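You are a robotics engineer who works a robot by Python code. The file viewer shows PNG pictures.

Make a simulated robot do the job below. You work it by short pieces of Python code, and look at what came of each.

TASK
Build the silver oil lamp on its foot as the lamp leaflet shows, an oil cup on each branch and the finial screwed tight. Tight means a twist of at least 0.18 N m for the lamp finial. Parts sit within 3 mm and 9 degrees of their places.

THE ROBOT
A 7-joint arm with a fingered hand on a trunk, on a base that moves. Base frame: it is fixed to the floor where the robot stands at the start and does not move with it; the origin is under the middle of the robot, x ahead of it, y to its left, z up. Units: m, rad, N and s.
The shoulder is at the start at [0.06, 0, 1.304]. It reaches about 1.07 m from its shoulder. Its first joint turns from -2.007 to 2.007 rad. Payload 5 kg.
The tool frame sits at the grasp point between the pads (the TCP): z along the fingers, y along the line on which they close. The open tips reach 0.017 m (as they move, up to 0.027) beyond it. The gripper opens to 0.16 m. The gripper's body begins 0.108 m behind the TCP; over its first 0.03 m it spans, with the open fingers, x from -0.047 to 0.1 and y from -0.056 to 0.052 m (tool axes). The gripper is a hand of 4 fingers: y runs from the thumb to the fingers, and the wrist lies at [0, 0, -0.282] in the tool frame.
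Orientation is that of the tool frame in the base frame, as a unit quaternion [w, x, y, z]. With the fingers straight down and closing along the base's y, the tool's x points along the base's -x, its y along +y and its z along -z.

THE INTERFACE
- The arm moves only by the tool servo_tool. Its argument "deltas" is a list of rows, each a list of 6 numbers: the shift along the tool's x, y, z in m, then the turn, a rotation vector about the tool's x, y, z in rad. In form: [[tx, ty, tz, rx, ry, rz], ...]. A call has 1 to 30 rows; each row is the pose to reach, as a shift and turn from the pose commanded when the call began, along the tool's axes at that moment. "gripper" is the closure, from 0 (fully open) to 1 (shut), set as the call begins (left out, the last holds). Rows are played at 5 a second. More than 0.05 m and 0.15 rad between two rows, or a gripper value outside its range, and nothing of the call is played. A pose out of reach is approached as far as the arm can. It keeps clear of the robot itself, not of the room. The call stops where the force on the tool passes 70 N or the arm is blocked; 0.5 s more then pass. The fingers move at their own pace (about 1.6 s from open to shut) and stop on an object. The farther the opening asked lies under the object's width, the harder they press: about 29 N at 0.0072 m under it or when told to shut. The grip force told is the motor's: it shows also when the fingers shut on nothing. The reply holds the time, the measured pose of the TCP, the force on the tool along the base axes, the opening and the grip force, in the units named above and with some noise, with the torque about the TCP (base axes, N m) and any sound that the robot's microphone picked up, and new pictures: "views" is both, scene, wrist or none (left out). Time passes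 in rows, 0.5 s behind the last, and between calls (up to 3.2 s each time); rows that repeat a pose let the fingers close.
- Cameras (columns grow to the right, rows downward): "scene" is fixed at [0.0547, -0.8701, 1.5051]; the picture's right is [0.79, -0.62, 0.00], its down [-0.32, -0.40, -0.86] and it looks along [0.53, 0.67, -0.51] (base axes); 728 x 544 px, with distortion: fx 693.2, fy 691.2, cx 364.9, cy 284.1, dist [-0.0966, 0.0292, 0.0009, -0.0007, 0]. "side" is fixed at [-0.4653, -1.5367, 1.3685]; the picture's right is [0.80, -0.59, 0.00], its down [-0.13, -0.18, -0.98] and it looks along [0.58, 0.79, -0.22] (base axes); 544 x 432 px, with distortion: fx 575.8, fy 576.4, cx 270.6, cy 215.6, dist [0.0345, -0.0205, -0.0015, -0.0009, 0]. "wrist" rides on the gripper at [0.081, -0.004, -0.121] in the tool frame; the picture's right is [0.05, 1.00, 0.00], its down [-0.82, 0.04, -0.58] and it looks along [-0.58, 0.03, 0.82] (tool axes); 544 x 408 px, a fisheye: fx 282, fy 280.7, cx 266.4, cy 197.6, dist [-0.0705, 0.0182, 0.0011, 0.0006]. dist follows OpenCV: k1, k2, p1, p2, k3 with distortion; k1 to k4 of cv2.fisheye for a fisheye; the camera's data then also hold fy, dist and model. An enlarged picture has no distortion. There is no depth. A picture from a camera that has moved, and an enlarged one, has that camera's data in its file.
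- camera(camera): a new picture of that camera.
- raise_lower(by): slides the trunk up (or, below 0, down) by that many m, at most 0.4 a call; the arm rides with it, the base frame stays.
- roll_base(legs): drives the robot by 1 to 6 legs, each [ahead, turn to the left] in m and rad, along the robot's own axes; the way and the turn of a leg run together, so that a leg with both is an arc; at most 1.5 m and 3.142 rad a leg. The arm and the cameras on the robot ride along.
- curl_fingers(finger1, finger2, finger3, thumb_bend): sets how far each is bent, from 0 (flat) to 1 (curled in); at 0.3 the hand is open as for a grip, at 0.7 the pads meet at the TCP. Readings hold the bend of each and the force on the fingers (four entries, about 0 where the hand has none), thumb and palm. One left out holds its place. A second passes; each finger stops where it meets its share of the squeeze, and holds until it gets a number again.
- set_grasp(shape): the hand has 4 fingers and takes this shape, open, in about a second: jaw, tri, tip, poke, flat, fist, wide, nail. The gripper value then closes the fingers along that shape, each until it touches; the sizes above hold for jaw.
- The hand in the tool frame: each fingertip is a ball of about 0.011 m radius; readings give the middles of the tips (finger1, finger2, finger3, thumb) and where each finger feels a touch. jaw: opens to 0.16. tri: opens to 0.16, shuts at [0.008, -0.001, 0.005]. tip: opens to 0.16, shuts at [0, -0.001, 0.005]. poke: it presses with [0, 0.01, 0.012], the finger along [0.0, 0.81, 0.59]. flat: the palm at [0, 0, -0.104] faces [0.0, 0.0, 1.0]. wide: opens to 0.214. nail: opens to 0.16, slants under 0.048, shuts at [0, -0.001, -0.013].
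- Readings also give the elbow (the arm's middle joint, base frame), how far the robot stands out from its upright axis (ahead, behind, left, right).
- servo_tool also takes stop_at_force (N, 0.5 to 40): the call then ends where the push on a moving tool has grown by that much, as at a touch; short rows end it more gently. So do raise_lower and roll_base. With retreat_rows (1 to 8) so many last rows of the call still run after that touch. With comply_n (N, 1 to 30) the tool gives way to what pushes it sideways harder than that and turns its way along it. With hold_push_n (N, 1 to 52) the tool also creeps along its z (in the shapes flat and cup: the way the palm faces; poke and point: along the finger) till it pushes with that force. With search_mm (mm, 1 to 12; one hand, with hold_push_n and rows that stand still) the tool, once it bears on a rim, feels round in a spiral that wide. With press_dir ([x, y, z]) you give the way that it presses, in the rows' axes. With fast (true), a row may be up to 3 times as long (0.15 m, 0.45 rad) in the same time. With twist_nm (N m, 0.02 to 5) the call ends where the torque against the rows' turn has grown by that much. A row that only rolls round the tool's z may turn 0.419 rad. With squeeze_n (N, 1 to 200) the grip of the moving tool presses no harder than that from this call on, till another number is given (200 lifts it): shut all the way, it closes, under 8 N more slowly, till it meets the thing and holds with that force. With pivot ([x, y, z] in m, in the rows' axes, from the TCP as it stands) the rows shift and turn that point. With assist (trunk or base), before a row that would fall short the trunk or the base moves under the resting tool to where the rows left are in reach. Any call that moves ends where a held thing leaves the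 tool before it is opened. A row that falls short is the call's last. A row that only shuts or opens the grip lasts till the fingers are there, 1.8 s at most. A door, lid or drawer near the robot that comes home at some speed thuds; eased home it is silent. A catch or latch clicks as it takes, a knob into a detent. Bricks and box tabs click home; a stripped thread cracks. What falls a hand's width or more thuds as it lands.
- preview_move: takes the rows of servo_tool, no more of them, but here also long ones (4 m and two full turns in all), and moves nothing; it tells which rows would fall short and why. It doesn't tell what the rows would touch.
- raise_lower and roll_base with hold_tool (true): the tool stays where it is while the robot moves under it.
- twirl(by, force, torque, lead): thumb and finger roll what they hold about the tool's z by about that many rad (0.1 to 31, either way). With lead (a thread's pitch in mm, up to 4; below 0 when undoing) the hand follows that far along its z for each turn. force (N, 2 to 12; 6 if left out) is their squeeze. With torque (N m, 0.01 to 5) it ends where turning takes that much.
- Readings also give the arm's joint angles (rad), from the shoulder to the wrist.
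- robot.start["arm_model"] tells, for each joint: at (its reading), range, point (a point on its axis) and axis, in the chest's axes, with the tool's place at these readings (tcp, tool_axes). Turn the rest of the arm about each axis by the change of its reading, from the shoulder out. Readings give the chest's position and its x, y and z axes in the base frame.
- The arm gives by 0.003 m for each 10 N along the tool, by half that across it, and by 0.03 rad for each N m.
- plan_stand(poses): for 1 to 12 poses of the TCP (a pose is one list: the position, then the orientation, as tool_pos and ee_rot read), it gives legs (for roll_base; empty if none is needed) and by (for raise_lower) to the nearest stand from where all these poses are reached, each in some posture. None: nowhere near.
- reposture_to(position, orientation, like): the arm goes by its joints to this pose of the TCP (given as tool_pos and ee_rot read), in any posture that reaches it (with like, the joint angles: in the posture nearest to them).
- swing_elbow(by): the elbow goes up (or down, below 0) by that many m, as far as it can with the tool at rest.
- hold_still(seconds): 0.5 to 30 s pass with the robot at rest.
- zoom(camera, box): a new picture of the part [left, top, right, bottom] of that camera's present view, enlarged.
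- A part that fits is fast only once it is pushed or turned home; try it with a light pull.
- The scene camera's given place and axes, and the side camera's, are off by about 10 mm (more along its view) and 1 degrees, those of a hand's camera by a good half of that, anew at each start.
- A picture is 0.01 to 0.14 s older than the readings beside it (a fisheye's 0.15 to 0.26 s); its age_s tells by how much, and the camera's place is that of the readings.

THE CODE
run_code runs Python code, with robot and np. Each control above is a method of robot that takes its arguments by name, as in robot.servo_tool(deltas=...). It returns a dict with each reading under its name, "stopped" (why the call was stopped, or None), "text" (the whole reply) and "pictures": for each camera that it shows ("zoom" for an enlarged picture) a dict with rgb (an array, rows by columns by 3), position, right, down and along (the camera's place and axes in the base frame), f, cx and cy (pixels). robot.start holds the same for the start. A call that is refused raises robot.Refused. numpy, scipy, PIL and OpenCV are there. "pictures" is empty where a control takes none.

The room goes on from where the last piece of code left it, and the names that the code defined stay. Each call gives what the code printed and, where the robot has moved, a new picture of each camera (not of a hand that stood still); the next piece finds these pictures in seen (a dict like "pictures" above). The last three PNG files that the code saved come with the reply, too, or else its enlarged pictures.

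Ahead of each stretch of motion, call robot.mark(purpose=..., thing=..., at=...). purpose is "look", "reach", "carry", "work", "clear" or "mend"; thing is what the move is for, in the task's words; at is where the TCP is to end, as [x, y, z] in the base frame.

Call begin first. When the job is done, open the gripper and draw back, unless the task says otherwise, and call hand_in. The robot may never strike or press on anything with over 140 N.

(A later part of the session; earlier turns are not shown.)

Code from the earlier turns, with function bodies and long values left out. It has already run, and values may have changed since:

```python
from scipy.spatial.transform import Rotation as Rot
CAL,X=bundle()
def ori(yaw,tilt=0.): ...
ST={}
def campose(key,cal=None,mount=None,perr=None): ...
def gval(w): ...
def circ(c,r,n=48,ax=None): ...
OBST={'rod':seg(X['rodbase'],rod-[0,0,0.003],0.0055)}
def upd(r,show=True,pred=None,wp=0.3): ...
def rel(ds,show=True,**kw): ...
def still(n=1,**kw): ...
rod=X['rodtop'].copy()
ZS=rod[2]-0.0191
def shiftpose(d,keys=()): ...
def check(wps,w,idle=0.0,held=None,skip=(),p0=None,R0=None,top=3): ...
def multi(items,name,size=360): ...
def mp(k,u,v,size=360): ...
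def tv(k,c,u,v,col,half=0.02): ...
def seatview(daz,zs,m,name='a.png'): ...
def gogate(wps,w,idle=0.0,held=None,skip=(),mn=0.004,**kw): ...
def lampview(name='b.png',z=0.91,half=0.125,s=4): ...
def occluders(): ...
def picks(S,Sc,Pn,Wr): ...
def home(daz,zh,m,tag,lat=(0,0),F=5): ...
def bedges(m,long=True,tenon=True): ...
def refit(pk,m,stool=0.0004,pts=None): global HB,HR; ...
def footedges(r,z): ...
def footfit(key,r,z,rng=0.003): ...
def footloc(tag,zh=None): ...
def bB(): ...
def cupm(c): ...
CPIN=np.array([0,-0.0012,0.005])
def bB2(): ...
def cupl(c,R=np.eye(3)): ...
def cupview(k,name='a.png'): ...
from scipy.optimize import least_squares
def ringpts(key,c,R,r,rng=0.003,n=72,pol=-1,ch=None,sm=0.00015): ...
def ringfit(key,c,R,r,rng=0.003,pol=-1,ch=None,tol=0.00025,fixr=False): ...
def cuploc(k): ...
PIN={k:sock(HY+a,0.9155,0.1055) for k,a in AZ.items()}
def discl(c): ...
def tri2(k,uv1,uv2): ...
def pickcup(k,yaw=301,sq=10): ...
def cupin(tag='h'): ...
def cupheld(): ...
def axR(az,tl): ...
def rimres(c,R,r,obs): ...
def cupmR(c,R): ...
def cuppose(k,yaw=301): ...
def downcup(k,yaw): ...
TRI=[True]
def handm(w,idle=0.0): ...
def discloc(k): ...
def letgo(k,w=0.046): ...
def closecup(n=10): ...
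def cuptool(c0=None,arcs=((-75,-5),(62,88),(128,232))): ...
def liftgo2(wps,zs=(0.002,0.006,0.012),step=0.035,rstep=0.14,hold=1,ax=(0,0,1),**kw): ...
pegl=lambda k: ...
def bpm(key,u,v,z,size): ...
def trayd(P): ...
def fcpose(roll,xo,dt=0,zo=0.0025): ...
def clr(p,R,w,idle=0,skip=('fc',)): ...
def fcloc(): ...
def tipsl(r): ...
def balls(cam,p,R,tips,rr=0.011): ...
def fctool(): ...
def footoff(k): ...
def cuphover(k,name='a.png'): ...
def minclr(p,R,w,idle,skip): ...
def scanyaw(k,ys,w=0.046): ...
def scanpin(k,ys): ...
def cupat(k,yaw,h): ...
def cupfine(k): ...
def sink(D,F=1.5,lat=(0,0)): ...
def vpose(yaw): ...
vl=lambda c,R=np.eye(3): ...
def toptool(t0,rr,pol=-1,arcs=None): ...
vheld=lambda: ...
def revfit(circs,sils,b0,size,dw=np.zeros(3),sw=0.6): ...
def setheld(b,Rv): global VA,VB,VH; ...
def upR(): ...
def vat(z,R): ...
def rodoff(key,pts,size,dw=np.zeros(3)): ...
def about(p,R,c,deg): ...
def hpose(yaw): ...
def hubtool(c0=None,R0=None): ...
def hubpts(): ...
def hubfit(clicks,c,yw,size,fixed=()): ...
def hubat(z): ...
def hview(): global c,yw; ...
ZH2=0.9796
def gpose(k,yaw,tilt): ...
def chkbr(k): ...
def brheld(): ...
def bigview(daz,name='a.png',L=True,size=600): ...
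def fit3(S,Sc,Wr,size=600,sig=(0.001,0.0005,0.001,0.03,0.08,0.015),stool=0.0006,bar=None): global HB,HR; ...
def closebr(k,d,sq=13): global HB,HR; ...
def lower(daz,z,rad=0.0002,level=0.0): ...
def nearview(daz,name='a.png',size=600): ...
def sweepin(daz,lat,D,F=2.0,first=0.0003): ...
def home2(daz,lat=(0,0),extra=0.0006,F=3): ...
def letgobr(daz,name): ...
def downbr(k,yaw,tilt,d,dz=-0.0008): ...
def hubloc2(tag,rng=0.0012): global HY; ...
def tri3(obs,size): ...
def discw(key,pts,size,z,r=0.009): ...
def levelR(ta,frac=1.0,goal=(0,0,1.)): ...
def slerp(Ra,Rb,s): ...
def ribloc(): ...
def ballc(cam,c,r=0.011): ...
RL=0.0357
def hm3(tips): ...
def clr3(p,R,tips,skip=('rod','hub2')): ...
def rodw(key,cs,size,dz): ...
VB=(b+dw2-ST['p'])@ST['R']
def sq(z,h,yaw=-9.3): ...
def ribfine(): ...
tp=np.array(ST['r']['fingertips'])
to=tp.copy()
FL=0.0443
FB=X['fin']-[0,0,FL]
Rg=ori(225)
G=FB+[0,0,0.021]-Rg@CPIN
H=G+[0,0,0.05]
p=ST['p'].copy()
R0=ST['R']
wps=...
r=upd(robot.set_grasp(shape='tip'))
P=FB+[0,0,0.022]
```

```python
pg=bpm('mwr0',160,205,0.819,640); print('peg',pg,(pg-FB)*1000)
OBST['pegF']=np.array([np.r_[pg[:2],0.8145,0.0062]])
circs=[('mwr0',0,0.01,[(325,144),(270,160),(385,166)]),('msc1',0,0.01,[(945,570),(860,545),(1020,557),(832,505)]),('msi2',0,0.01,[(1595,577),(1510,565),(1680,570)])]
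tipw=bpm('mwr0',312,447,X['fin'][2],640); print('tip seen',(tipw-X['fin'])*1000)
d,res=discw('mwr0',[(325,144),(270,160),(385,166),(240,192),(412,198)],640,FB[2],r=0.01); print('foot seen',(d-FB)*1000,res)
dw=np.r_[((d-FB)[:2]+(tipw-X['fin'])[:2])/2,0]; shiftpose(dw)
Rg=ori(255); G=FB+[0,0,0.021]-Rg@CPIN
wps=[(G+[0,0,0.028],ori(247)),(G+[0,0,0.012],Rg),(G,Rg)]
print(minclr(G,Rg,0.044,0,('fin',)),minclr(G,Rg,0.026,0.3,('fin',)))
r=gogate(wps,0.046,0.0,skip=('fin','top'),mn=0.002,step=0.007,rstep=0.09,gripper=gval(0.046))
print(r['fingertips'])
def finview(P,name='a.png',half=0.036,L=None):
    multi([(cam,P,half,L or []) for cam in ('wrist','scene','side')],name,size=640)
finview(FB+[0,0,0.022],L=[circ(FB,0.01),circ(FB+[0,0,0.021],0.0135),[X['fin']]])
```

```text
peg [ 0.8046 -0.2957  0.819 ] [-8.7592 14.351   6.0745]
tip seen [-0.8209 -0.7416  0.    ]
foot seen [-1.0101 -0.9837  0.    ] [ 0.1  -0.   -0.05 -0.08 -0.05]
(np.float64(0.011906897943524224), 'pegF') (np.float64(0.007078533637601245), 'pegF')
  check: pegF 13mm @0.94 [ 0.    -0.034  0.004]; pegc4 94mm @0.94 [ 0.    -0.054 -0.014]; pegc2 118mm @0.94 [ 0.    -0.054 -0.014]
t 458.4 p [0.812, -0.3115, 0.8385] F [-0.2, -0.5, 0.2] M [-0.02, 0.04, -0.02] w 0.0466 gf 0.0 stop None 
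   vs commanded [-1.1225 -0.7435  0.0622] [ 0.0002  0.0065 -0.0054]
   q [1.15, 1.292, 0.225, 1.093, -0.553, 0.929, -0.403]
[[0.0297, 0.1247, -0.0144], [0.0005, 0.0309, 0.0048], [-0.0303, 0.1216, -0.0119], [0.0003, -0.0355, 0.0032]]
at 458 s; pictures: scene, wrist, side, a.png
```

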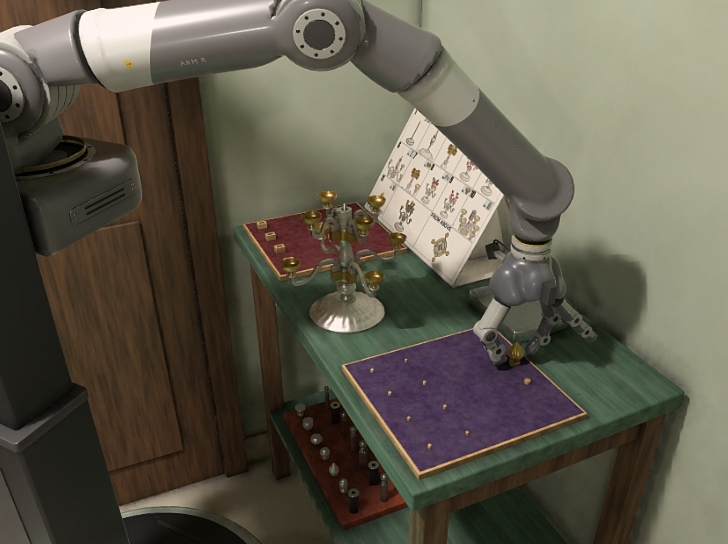

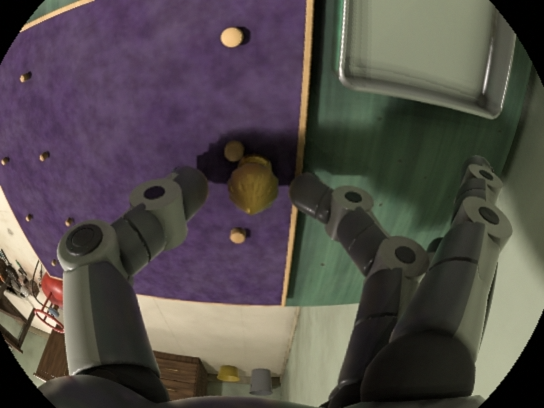

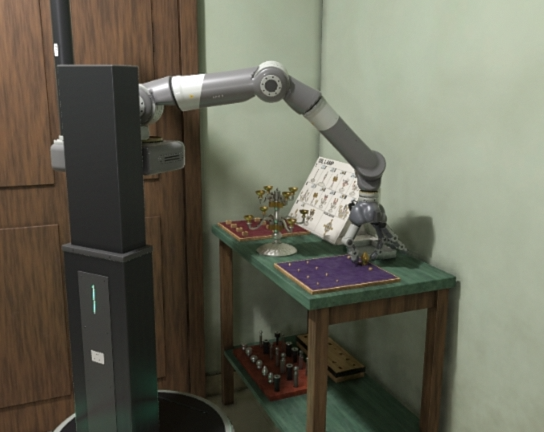

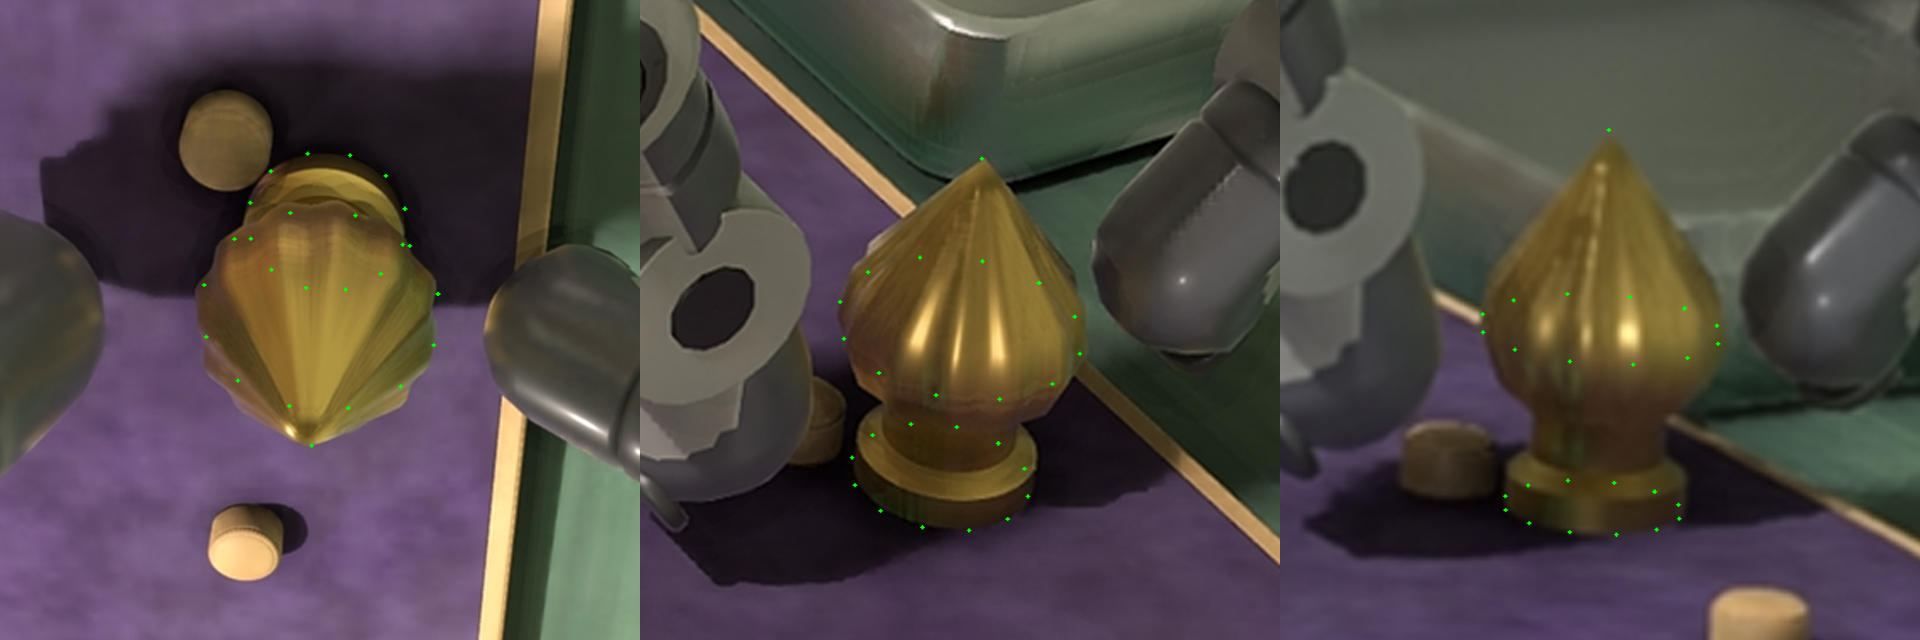

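```python
d,res=discw('mwr0',[(322,152),(275,167),(380,172),(248,205),(403,205)],640,FB[2],r=0.01); tipw=bpm('mwr0',305,446,X['fin'][2],640)
print('foot',(d-FB)*1000,res,'tip',(tipw-X['fin'])*1000)
cb=(d+tipw)/2; cb[2]=FB[2]+0.0215; print('bulge in tool',((cb-ST['p'])@ST['R']*1000).round(2))
tips=np.array(ST['r']['fingertips'])
multi([(cam,FB+[0,0,0.022],0.052,[circ(FB+[0,0,0.0215],0.0135)]+balls(cam,ST['p'],ST['R'],tips[[1]],0.0102)+balls(cam,ST['p'],ST['R'],tips[[3]],0.0128)) for cam in ('wrist','scene','side')],'a.png',size=640)
```

```text
foot [-0.1256 -0.0391  0.    ] [-0.01 -0.   -0.02  0.04  0.06] tip [-0.6194  0.0213  0.    ]
bulge in tool [ 0.6  -0.91  4.55]
at 458 s; pictures: a.png
```

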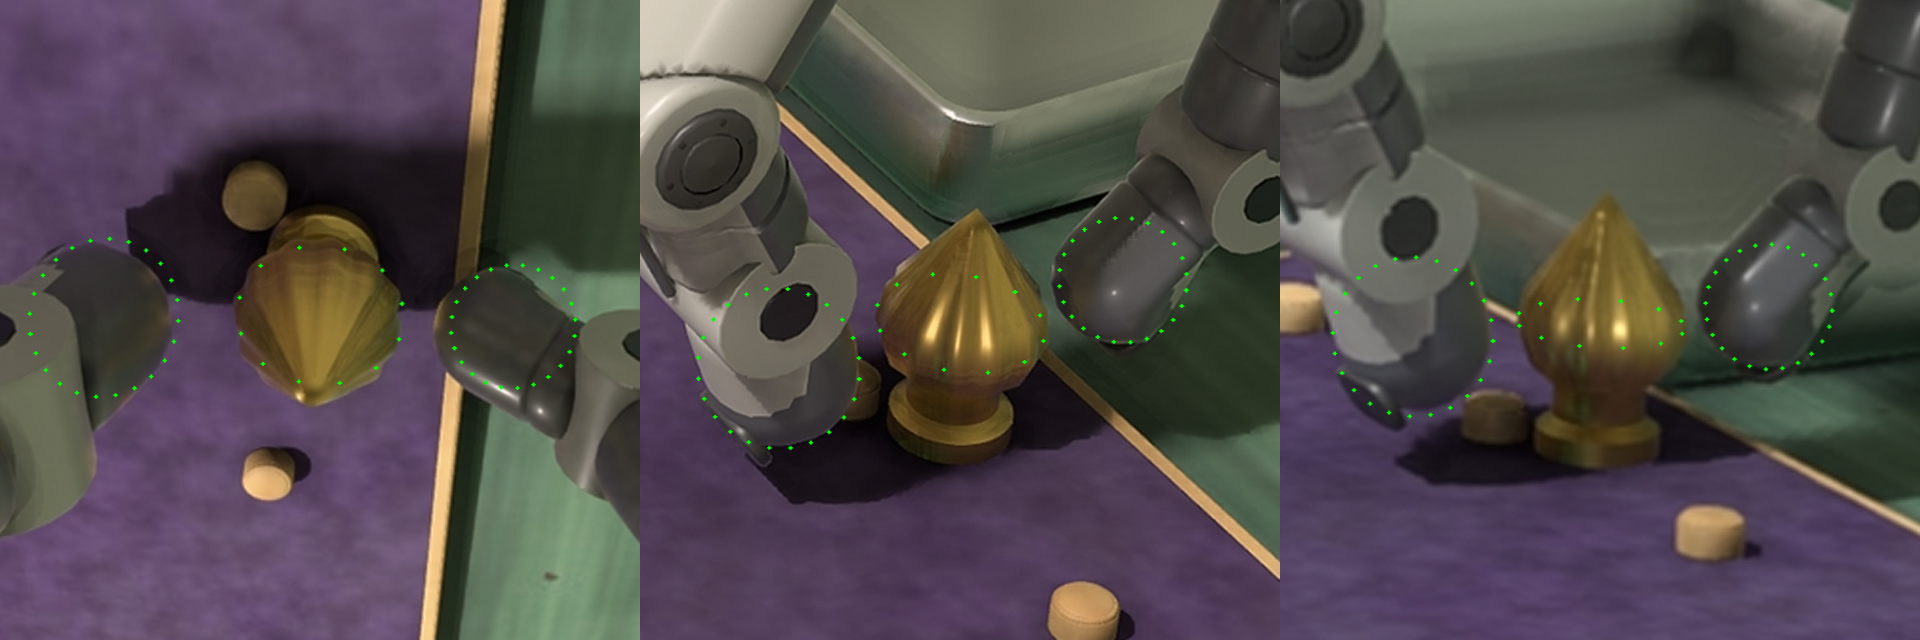

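```python
r=still(8,gripper=1.0,squeeze_n=6)
for i in range(5):
    f=r['finger forces']
    if f[1]>2 and f[4]>2: break
    r=upd(robot.hold_still(seconds=0.5))
print(r['fingertips'],r['finger forces'],r.get('touch'))
finview(FB+[0,0,0.022],L=[circ(FB,0.01),[X['fin']]])
```

```text
t 461.7 p [0.8122, -0.3116, 0.8382] F [-0.03, 0.09, 0.05] M [0.02, -0.01, 0.01] w 0.0254 gf 5.7 stop None 
   vs commanded [-0.1555 -0.3401 -0.3247] [-0.0001 -0.0003 -0.    ]
[[0.0301, 0.0934, 0.0038], [-0.001, 0.0206, 0.0062], [-0.0294, 0.0967, 0.0039], [-0.0008, -0.0247, 0.003]] [0.0, 4.4, 0.0, 0.0, 4.3, 0.0] [None, [0.0007, 0.013, 0.0071], None, [0.0003, -0.0155, 0.0055]]
at 462 s; pictures: scene, wrist, side, a.png
```

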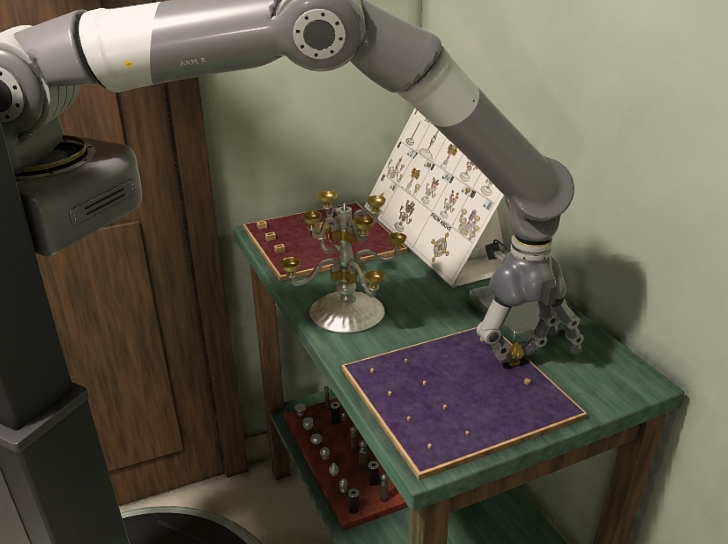

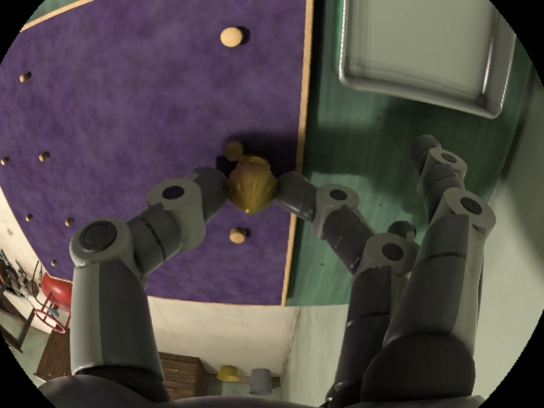

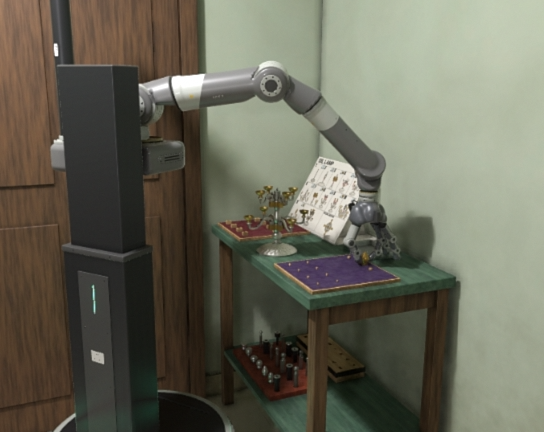

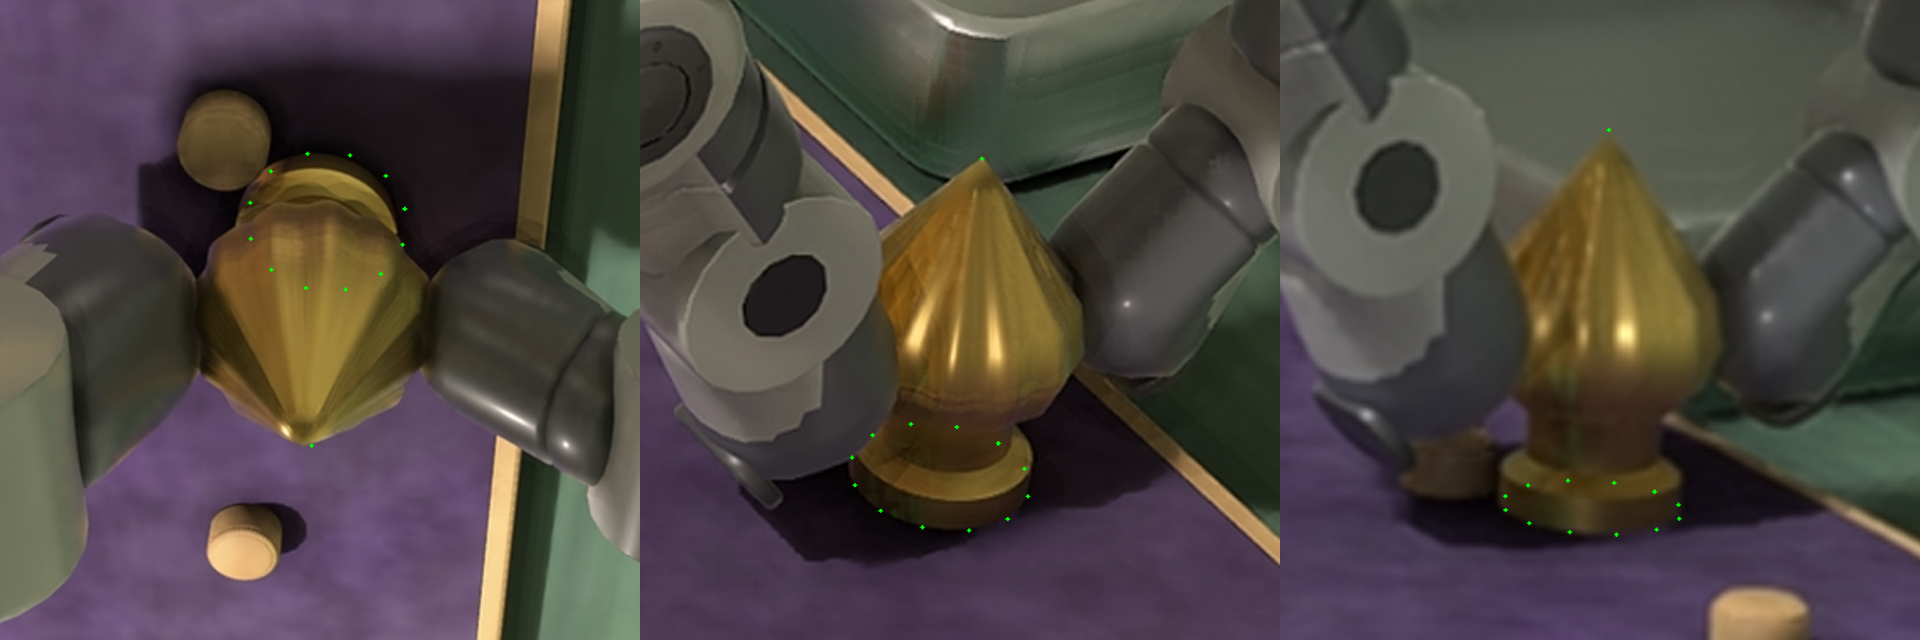

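```python
OBST.pop('fin',None)
VL=FL; VB=np.array([0.0005,-0.0016,0.0258]); VA=np.array([0,0,-1.]); VH=VB+VA*VL
Rg=ori(245); G,_=vat(1.033,Rg)
robot.mark(purpose='carry',thing='lamp finial',at=[float(a) for a in vat(1.022,Rg)[0]])
r=rel([[0,0,0.002],[0,0,0.006],[0,0,0.012],[0,0,0.018]])
print(r['fingertips'],r['finger forces'],r.get('touch'))
b0=ST['p']+ST['R']@VB
finview(b0+[0,0,0.022],L=[circ(b0,0.01),[b0+[0,0,FL]]])
```

```text
t 462.9 p [0.8132, -0.3101, 0.8568] F [0.9, 0.5, -0.5] M [-0.01, 0.03, 0.01] w 0.0255 gf 5.8 stop None 
   vs commanded [-0.3809  0.9018 -0.1627] [-0.0007  0.0015  0.0006]
[[0.0301, 0.0934, 0.0038], [-0.001, 0.0206, 0.0062], [-0.0307, 0.0953, 0.0035], [-0.0008, -0.0247, 0.003]] [0.0, 4.2, 0.0, 0.0, 4.3, 0.1] [None, [0.0005, 0.0126, 0.007], None, [-0.0001, -0.0147, 0.0054]]
at 463 s; pictures: scene, wrist, side, a.png
```

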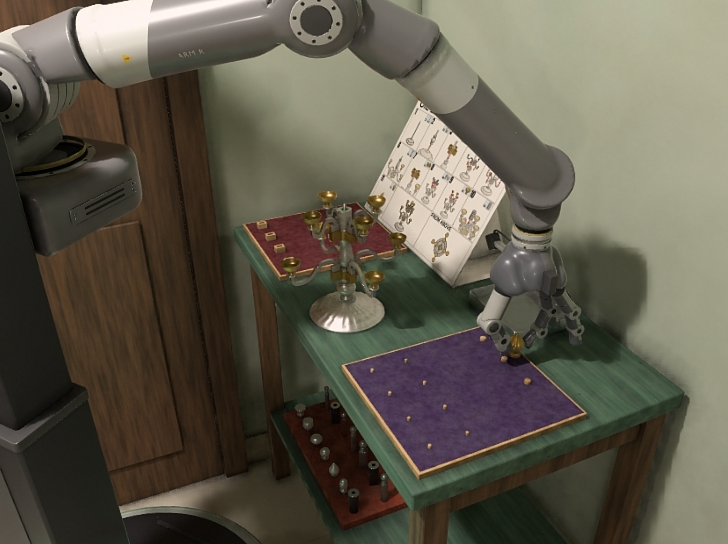

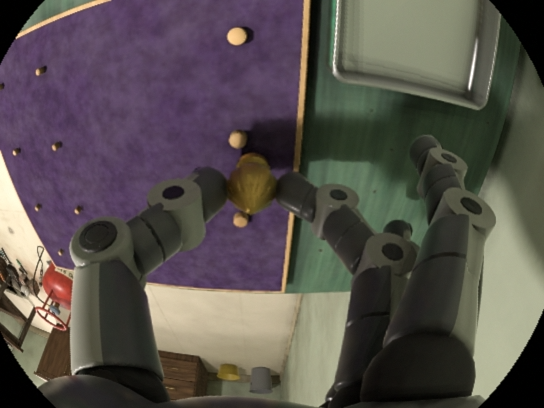

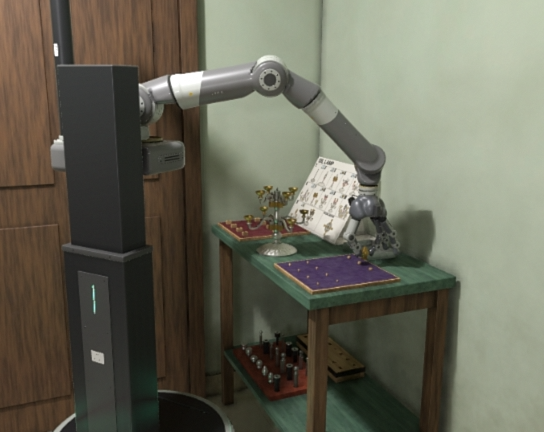

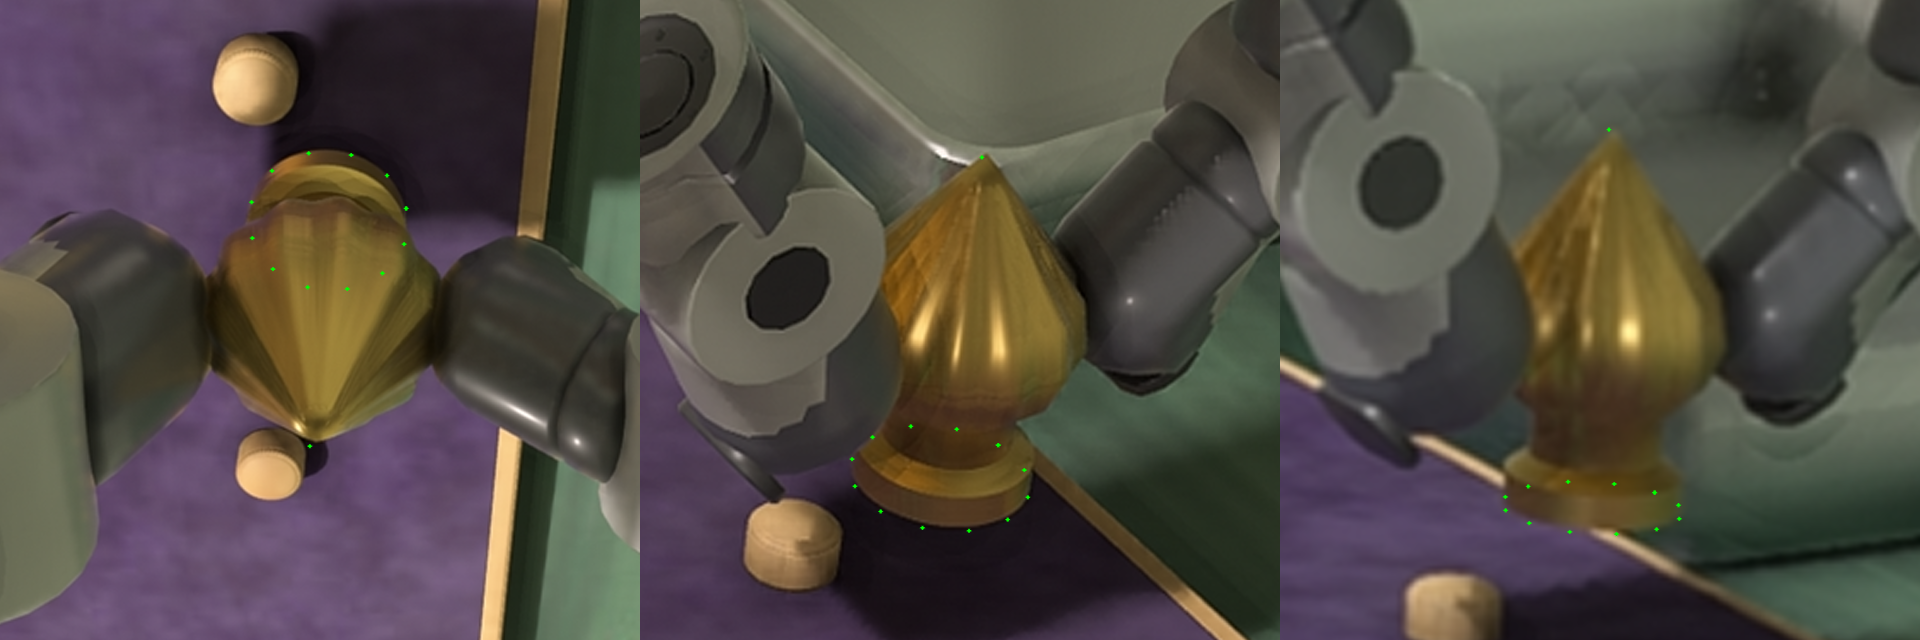

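```python
VB=np.array([0.0006,-0.0018,0.0256]); VH=VB+VA*VL
Rg=ori(255); G,_=vat(1.033,Rg); p=ST['p'].copy()
held=np.array([np.r_[VB+VA*0.008,0.011],np.r_[VB+VA*0.021,0.0135]])
wps=[(p+[-0.004,0.008,0.05],Rg),(np.array([0.775,-0.225,1.02]),Rg),(np.array([0.728,-0.10,1.078]),Rg),(G+[0.004,-0.02,0.02],Rg),(G+[0,0,0.008],Rg),(G,Rg)]
r=gogate(wps,0.026,0.3,held=held,skip=('top',),mn=0.002,step=0.03,hold=1)
print(r['fingertips'],r['finger forces'],r.get('touch'))
b0=ST['p']+ST['R']@VB; print((b0-rod)*1000)
multi([('wrist',b0+[0,0,0.004],0.03,[]),('scene',b0+[0,0,0.010],0.036,[]),('side',b0+[0,0,0.010],0.036,[])],'a.png',size=640)
```

```text
check: rod 3mm @0.99 [ 0.001 -0.002  0.018]; Rib 15mm @0.99 [ 0.001 -0.002  0.018]; pegF 17mm @0.00 [ 0.001 -0.002  0.018]
t 467.2 p [0.6993, -0.0024, 1.059] F [-0.4, -0.6, -0.6] M [0.0, -0.01, -0.03] w 0.0254 gf 6.2 stop None 
   vs commanded [-2.3146 -0.1785 -0.405 ] [ 0.0041 -0.0027  0.003 ]
   q [0.899, 0.452, 0.346, 2.093, -0.435, 0.735, 0.122]
[[0.0301, 0.0934, 0.0038], [-0.001, 0.0206, 0.0062], [-0.0307, 0.0953, 0.0035], [-0.0008, -0.0247, 0.003]] [0.1, 4.0, 0.1, 0.0, 4.2, 0.0] [None, [0.0005, 0.0136, 0.0078], None, [-0.0004, -0.0142, 0.0049]]
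[-1.5534 -0.0258  6.8646]
at 467 s; pictures: scene, wrist, side, a.png
```

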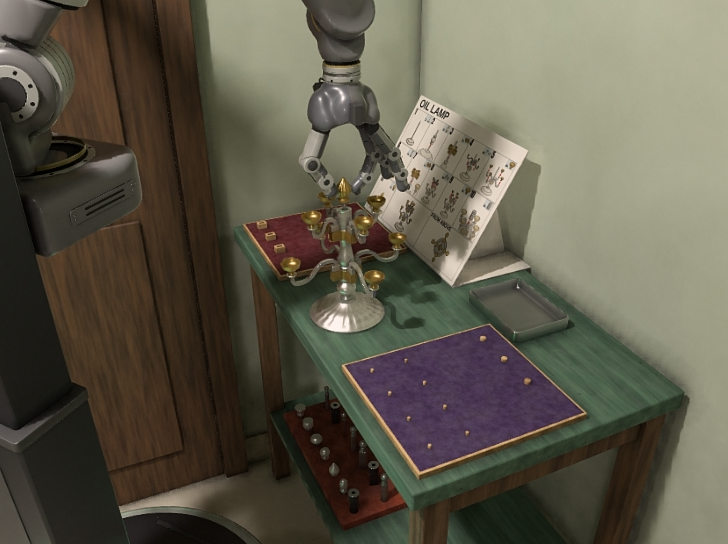

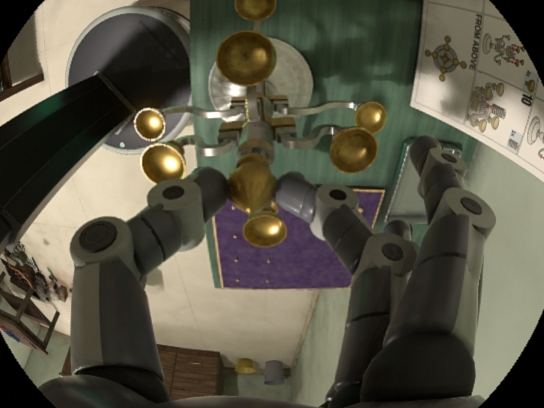

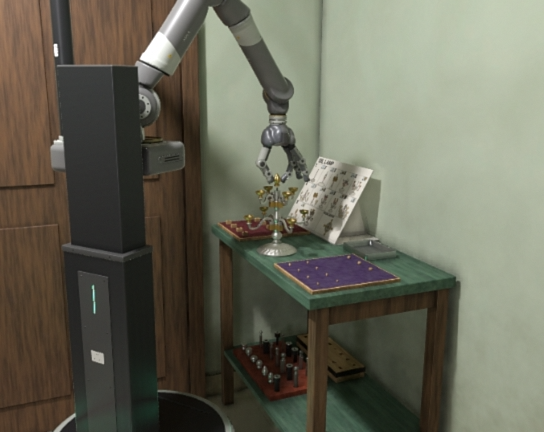

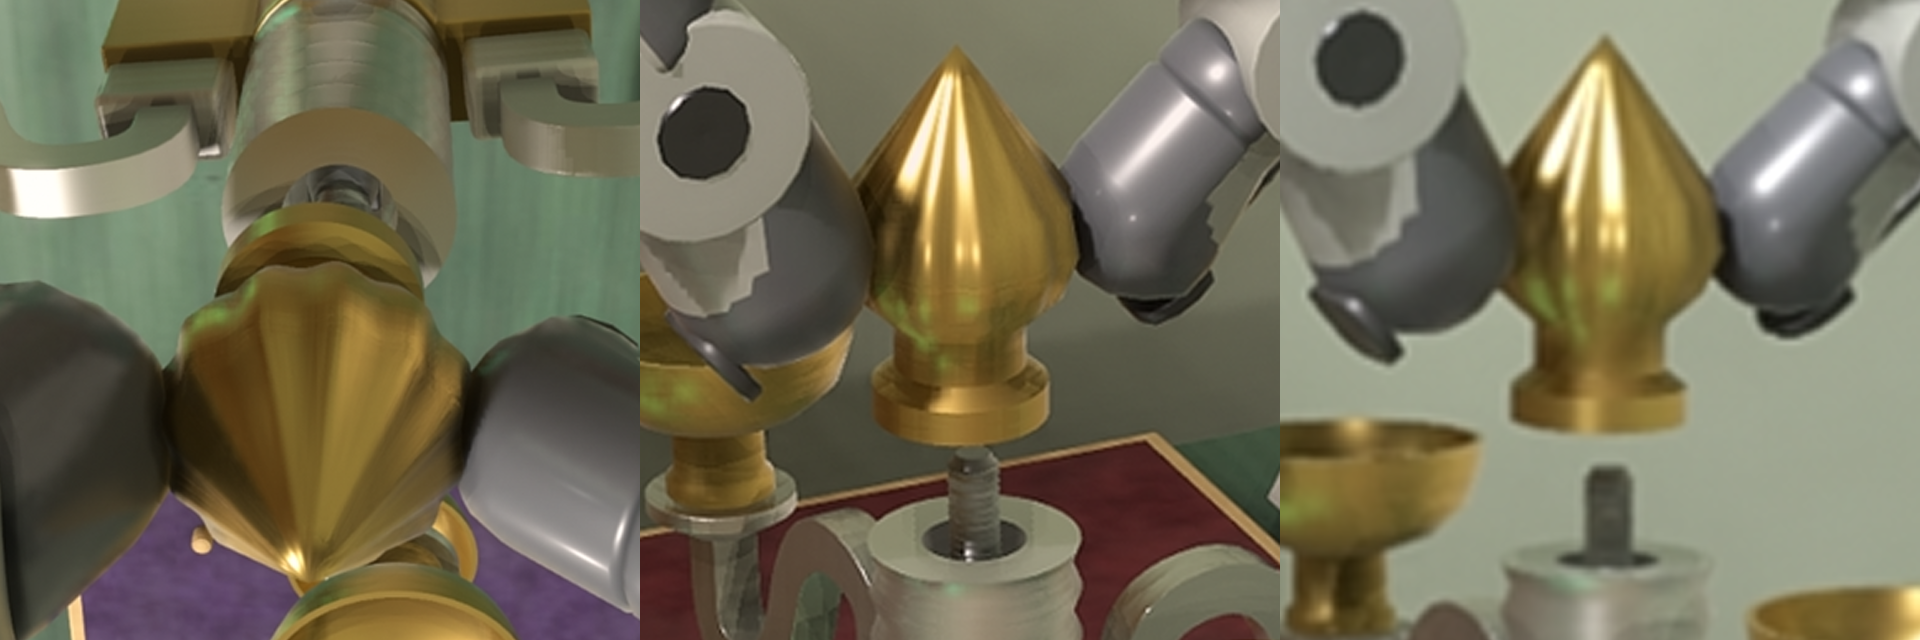

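```python
def cres(key,c,Rv,rr,pts,size,dwm):
    C,Rc=campose(key); C=C-(dwm if key[1]=='w' else 0); xx=(circ(c,rr,n=360,ax=Rv)-C)@Rc; q=xx[:,:2]/xx[:,2:]; o=[]
    for pt in pts:
        n=mp(key,*pt,size); j=min(np.linalg.norm(q-n,axis=1).argmin(),358); t=q[j+1]-q[j]; t/=np.linalg.norm(t)
        o.append((t[0]*(n-q[j])[1]-t[1]*(n-q[j])[0])*np.linalg.norm(c-C)*1000/(0.15 if key[1]=='w' else 0.2 if key[2]=='c' else 0.3))
    return o
def pres(key,c,pt,size,dwm):
    C,Rc=campose(key); C=C-(dwm if key[1]=='w' else 0); xx=(c-C)@Rc; return list((xx[:2]/xx[2]-mp(key,*pt,size))*np.linalg.norm(c-C)*1000/0.3)
ZR=ZH2+RL
def finfit(foot,tip,slv,size=640,s0=None):
    b0=ST['p']+ST['R']@VB; s0=np.r_[rod[:2],ZR]
    def f(x):
        Rv=Rot.from_rotvec([-x[4]/57.3,x[3]/57.3,0]).as_matrix(); b=b0+x[:3]/1000; dwm=x[5:8]/1000; s=s0+x[8:11]/1000; o=[]
        for key,pts in foot.items(): o+=cres(key,b,Rv,x[11]/1000,pts,size,dwm)
        for key,pt in tip.items(): o+=pres(key,b+Rv[:,2]*x[12]/1000,pt,size,dwm)
        for key,pts in slv.items(): o+=cres(key,s,np.eye(3),0.01203,pts,size,dwm)
        return np.r_[o,x[5:8]/3,x[8:11]/2,(x[11]-10)/0.15,(x[12]-44.2)/0.4]
    s=least_squares(f,np.r_[np.zeros(11),10,44.2],loss='soft_l1'); x=s.x; Rv=Rot.from_rotvec([-x[4]/57.3,x[3]/57.3,0]).as_matrix()
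    b=b0+x[:3]/1000; sc=s0+x[8:11]/1000; Cv=np.linalg.inv(s.jac.T@s.jac); J=np.zeros((3,13)); J[:,:3]=np.eye(3); J[:,8:11]=-np.eye(3)
    print('  cost %.1f'%s.cost,'x',x.round(2)); print('  foot-sleeve top',((b-sc)*1000).round(2),'sd',np.sqrt(np.diag(J@Cv@J.T)).round(2),'tilt',x[3:5].round(1))
    return b,Rv,x[5:8]/1000,sc
b,Rv,dw2,sc_=finfit({'mwr0':[(325,203),(260,223),(390,232),(225,265)],'msc1':[(960,445),(900,437),(1020,436),(872,411),(1050,410)],'msi2':[(1598,433),(1540,429),(1660,429),(1511,416),(1686,416)]},
 {'mwr0':(296,583),'msc1':(956,43),'msi2':(1606,33)},
 {'mwr0':[(340,108),(265,131),(415,138),(222,210),(457,218),(232,168),(440,270)],'msc1':[(868,540),(1082,536),(975,583),(910,574),(1040,572),(920,503),(1030,501)],'msi2':[(1503,562),(1713,562),(1608,583),(1560,544),(1660,545)]})
```

```text
cost 9.5 x [ 0.63  0.78 -1.46  0.51  0.53 -0.73 -0.84  1.72  0.53  0.97 -0.45  9.96 43.94]
  foot-sleeve top [-1.45 -0.22 16.41] sd [0.2  0.21 0.16] tilt [0.5 0.5]
at 467 s; pictures: none, as the robot has not moved
```

```python
VB=(b+dw2-ST['p'])@ST['R']; VA=Rv[:,2]@ST['R']; VH=VB+VA*VL; print(VB*1000)
r=rel([[0.0009,0.0001,-0.002],[0.00145,0.0002,-0.004]])
b0=ST['p']+ST['R']@VB; print((b0-rod)*1000)
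def fv(): 
    P=np.r_[rod[:2],1.0359]; multi([('wrist',P-[0,0,0.006],0.03,[]),('scene',P,0.036,[]),('side',P,0.036,[])],'a.png',size=640)
fv()
```

```text
[ 0.521  -1.8828 25.3323]
t 467.9 p [0.7013, -0.0019, 1.0544] F [-0.4, 1.1, -0.5] M [-0.02, 0.04, 0.01] w 0.0254 gf 5.8 stop None 
   vs commanded [ 0.332  -0.4758 -0.089 ] [ 0.0007 -0.0008  0.0003]
[-0.0178 -0.1031  3.0868]
at 468 s; pictures: scene, wrist, side, a.png
```

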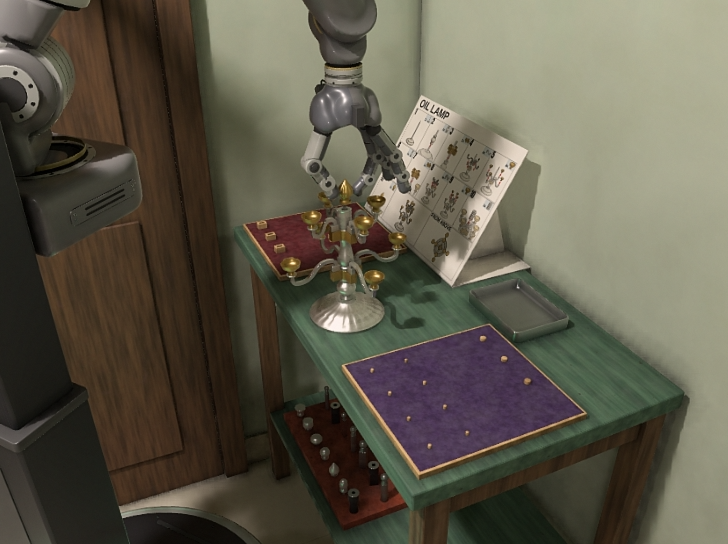

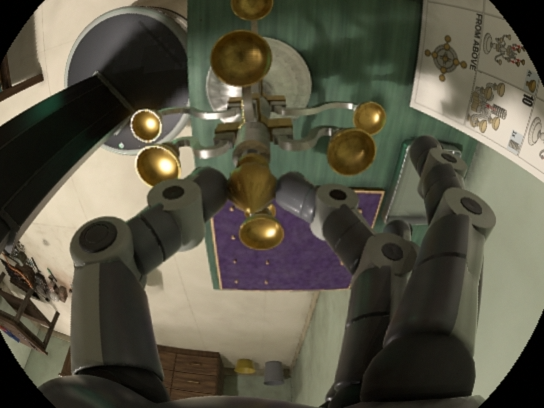

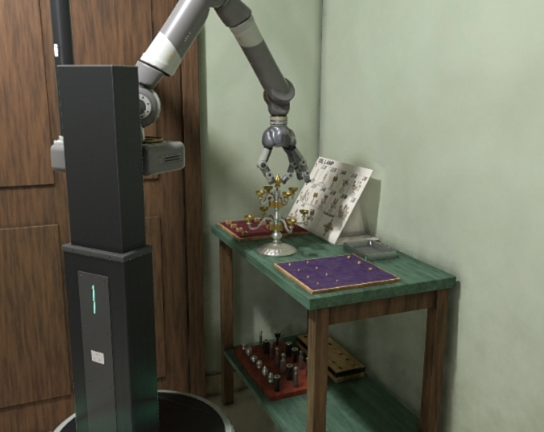

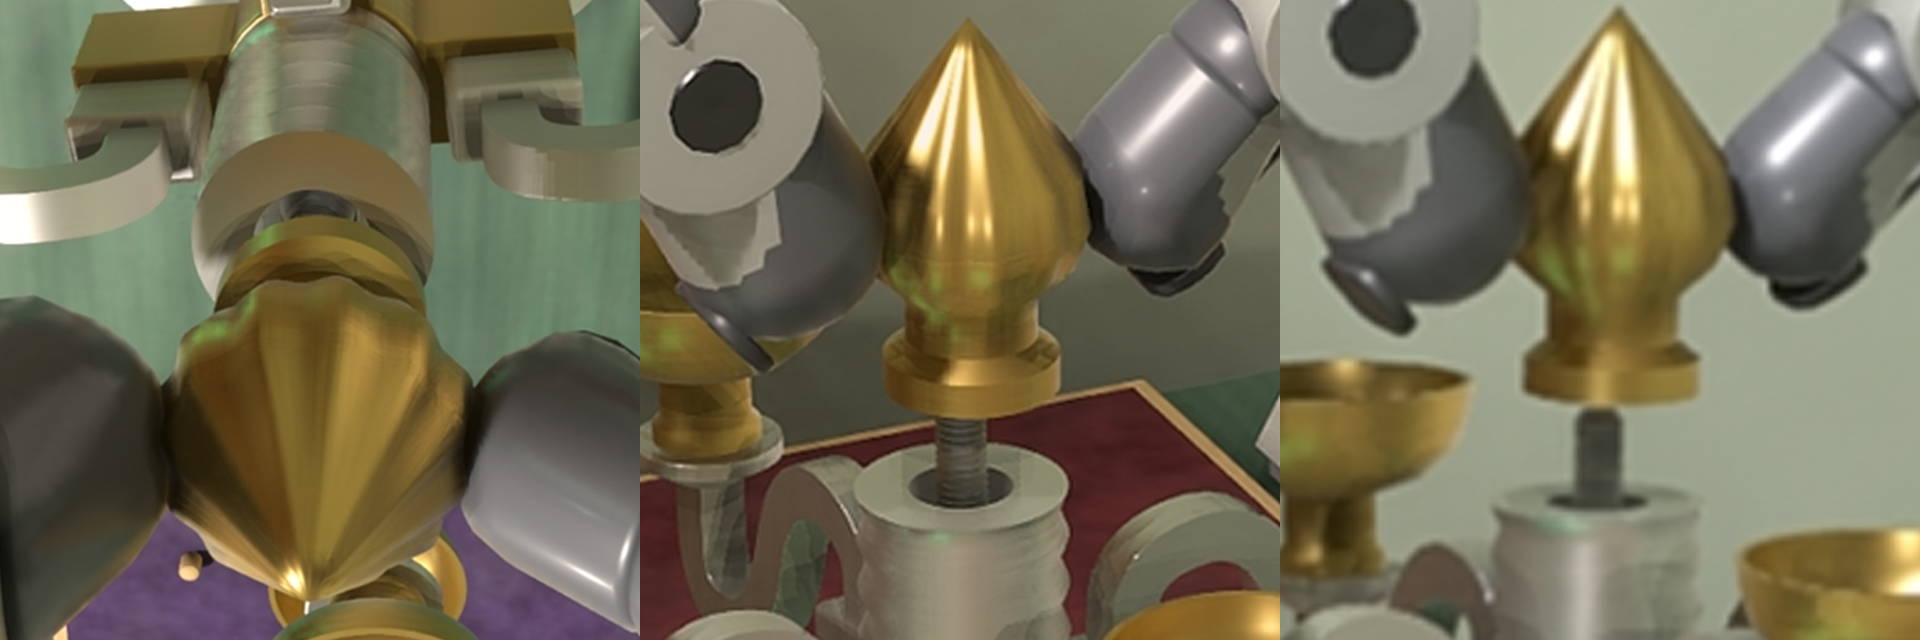

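```python
b,Rv,dw2,sc_=finfit({'mwr0':[(326,216),(260,236),(391,245),(224,278)],'msc1':[(972,419),(912,411),(1032,410),(884,385),(1061,384)],'msi2':[(1612,406),(1553,402),(1673,402),(1524,389),(1700,389)]},
 {'mwr0':(296,600),'msc1':(968,16),'msi2':(1619,5)},
 {'mwr0':[(313,131),(235,156),(390,161),(192,240),(434,245),(203,193),(420,290)],'msc1':[(855,488),(1070,484),(962,531),(897,521),(1027,520),(907,451),(1017,449)],'msi2':[(1492,502),(1702,502),(1597,523),(1549,484),(1649,485)]})
```

```text
cost 8.7 x [ 1.67 -0.01 -1.29  0.39  0.3  -1.71 -0.4   0.24  0.6   1.04 -0.4   9.93 44.04]
  foot-sleeve top [ 1.05 -1.15 12.75] sd [0.19 0.21 0.17] tilt [0.4 0.3]
at 468 s; pictures: none, as the robot has not moved
```

```python
r=rel([[-0.0009,0.001,-0.0008]]); fv()
```

```text
t 468.4 p [0.6989, -0.0014, 1.0535] F [-0.4, 0.1, -0.3] M [-0.02, 0.01, -0.02] w 0.0254 gf 5.5 stop None 
   vs commanded [-0.8237 -0.1344  0.1213] [-0.0011 -0.0011  0.0007]
at 468 s; pictures: scene, wrist, side, a.png
```

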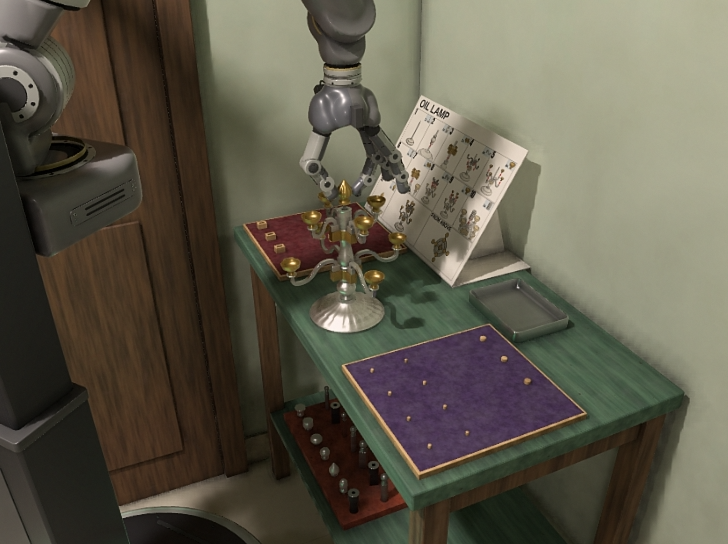

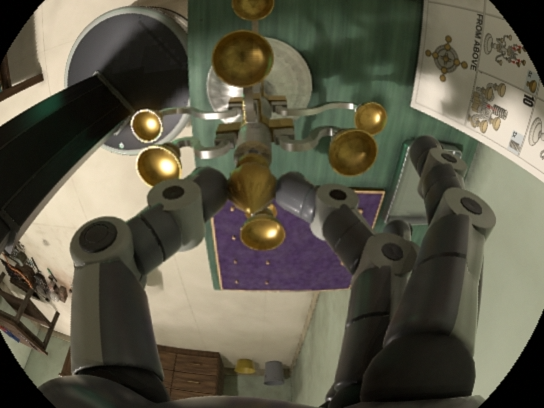

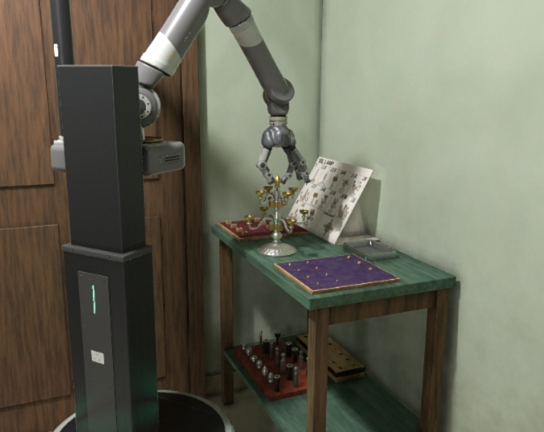

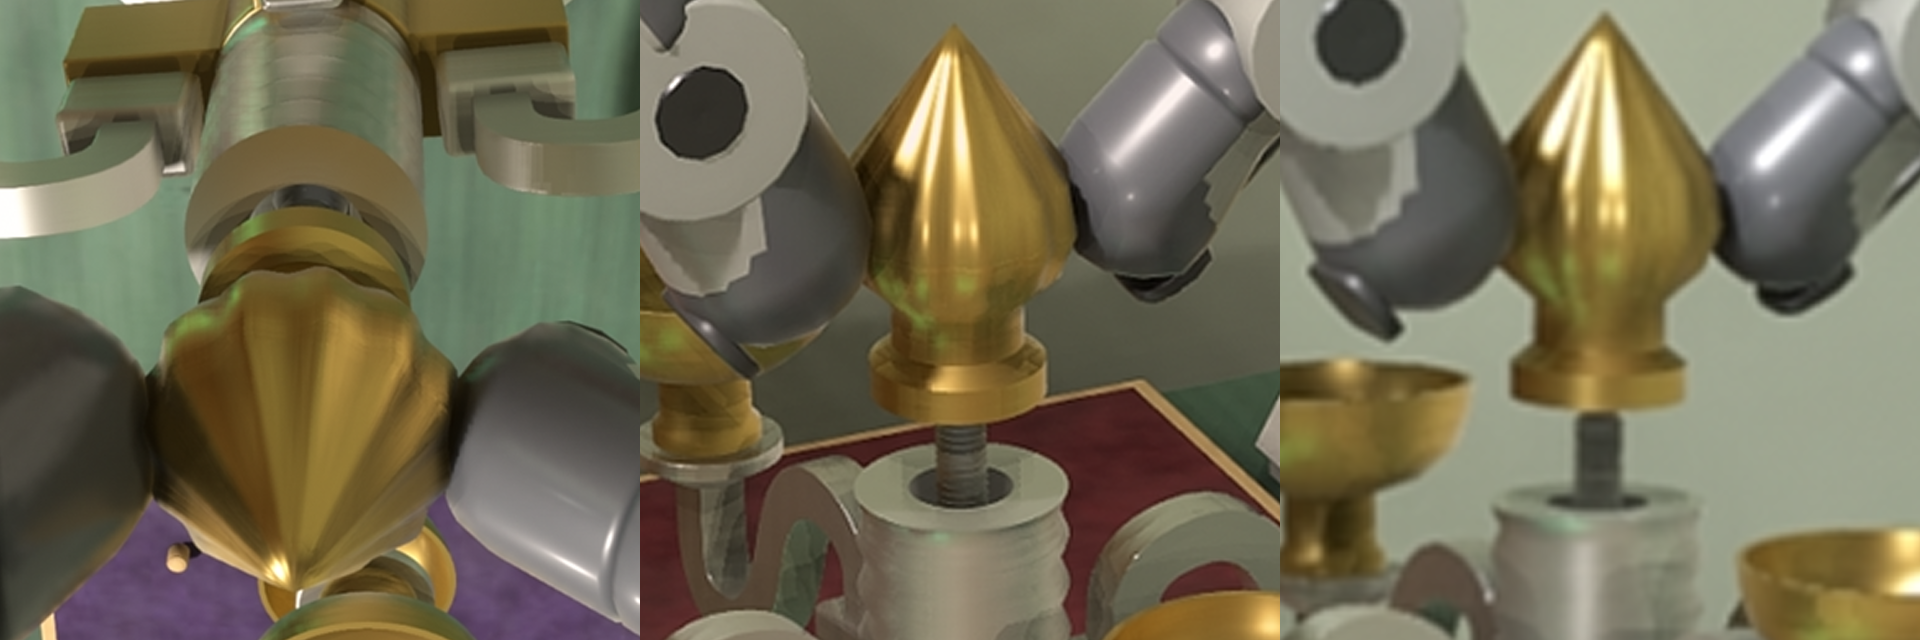

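```python
b,Rv,dw2,sc_=finfit({'mwr0':[(311,207),(245,227),(376,236),(208,269)],'msc1':[(958,425),(898,417),(1018,416),(870,391),(1047,390)],'msi2':[(1598,411),(1540,407),(1660,407),(1511,394),(1686,394)]},
 {'mwr0':(282,591),'msc1':(953,22),'msi2':(1606,10)},
 {'mwr0':[(307,125),(229,150),(384,155),(186,235),(428,240),(197,188),(414,286)],'msc1':[(855,488),(1070,484),(962,531),(897,521),(1027,520),(907,451),(1017,449)],'msi2':[(1492,502),(1702,502),(1597,523),(1549,484),(1649,485)]})
o=(b-sc_)
if np.linalg.norm(o[:2])<0.0008:
    c=np.r_[-o[:2]*0.8,0]
    r=rel([c+[0,0,-0.0008*(i+1)] for i in range(10)],stop_at_force=1.5,squeeze_n=8)
    print(r['fingertips'],r['finger forces'],r.get('touch'),r.get('sound')); print(r['text'][:400])
fv()
```

```text
cost 11.2 x [ 1.57 -0.39 -1.06  0.19  0.27 -1.71  0.4   0.44  0.35  0.98 -0.33  9.86 44.06]
  foot-sleeve top [-0.09 -0.57 12.16] sd [0.2  0.23 0.17] tilt [0.2 0.3]
t 471.1 p [0.6995, -0.0019, 1.0457] F [1.6, -0.4, -0.6] M [0.02, -0.03, 0.01] w 0.0255 gf 8.2 stop stopped in row 10: the force on the tool changed by as much as was asked; the commanded pose now lies on the row's line, as far along as the tool got 
[[0.0298, 0.0949, 0.0038], [-0.001, 0.0206, 0.0062], [-0.0307, 0.0953, 0.0035], [-0.0008, -0.0247, 0.003]] [0.0, 7.4, 0.0, 0.0, 5.6, 0.0] [None, [0.0008, 0.0127, 0.0081], None, [0.0016, -0.0144, 0.0054]] None
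time: 471.1
tool_pos: [0.6995, -0.0019, 1.0457]
ee_rot: [0.0, 0.792, 0.61, 0.003]
contact_force: [1.6, -0.4, -0.6]
moment: [0.02, -0.03, 0.01]
grip_width: 0.0255
gripper_force: 8.2
shape: tip
bend: [0.27, 0.65, 0.27, 0.63]
finger forces: [0.0, 7.4, 0.0, 0.0, 5.6, 0.0]
fingertips: [[0.0298, 0.0949, 0.0038], [-0.001, 0.0206, 0.0062], [-0.0307, 0.0953, 0.0035], [-0.0008, -0.0247, 0.003]]
touch: [-, [
at 471 s; pictures: scene, wrist, side, a.png
```

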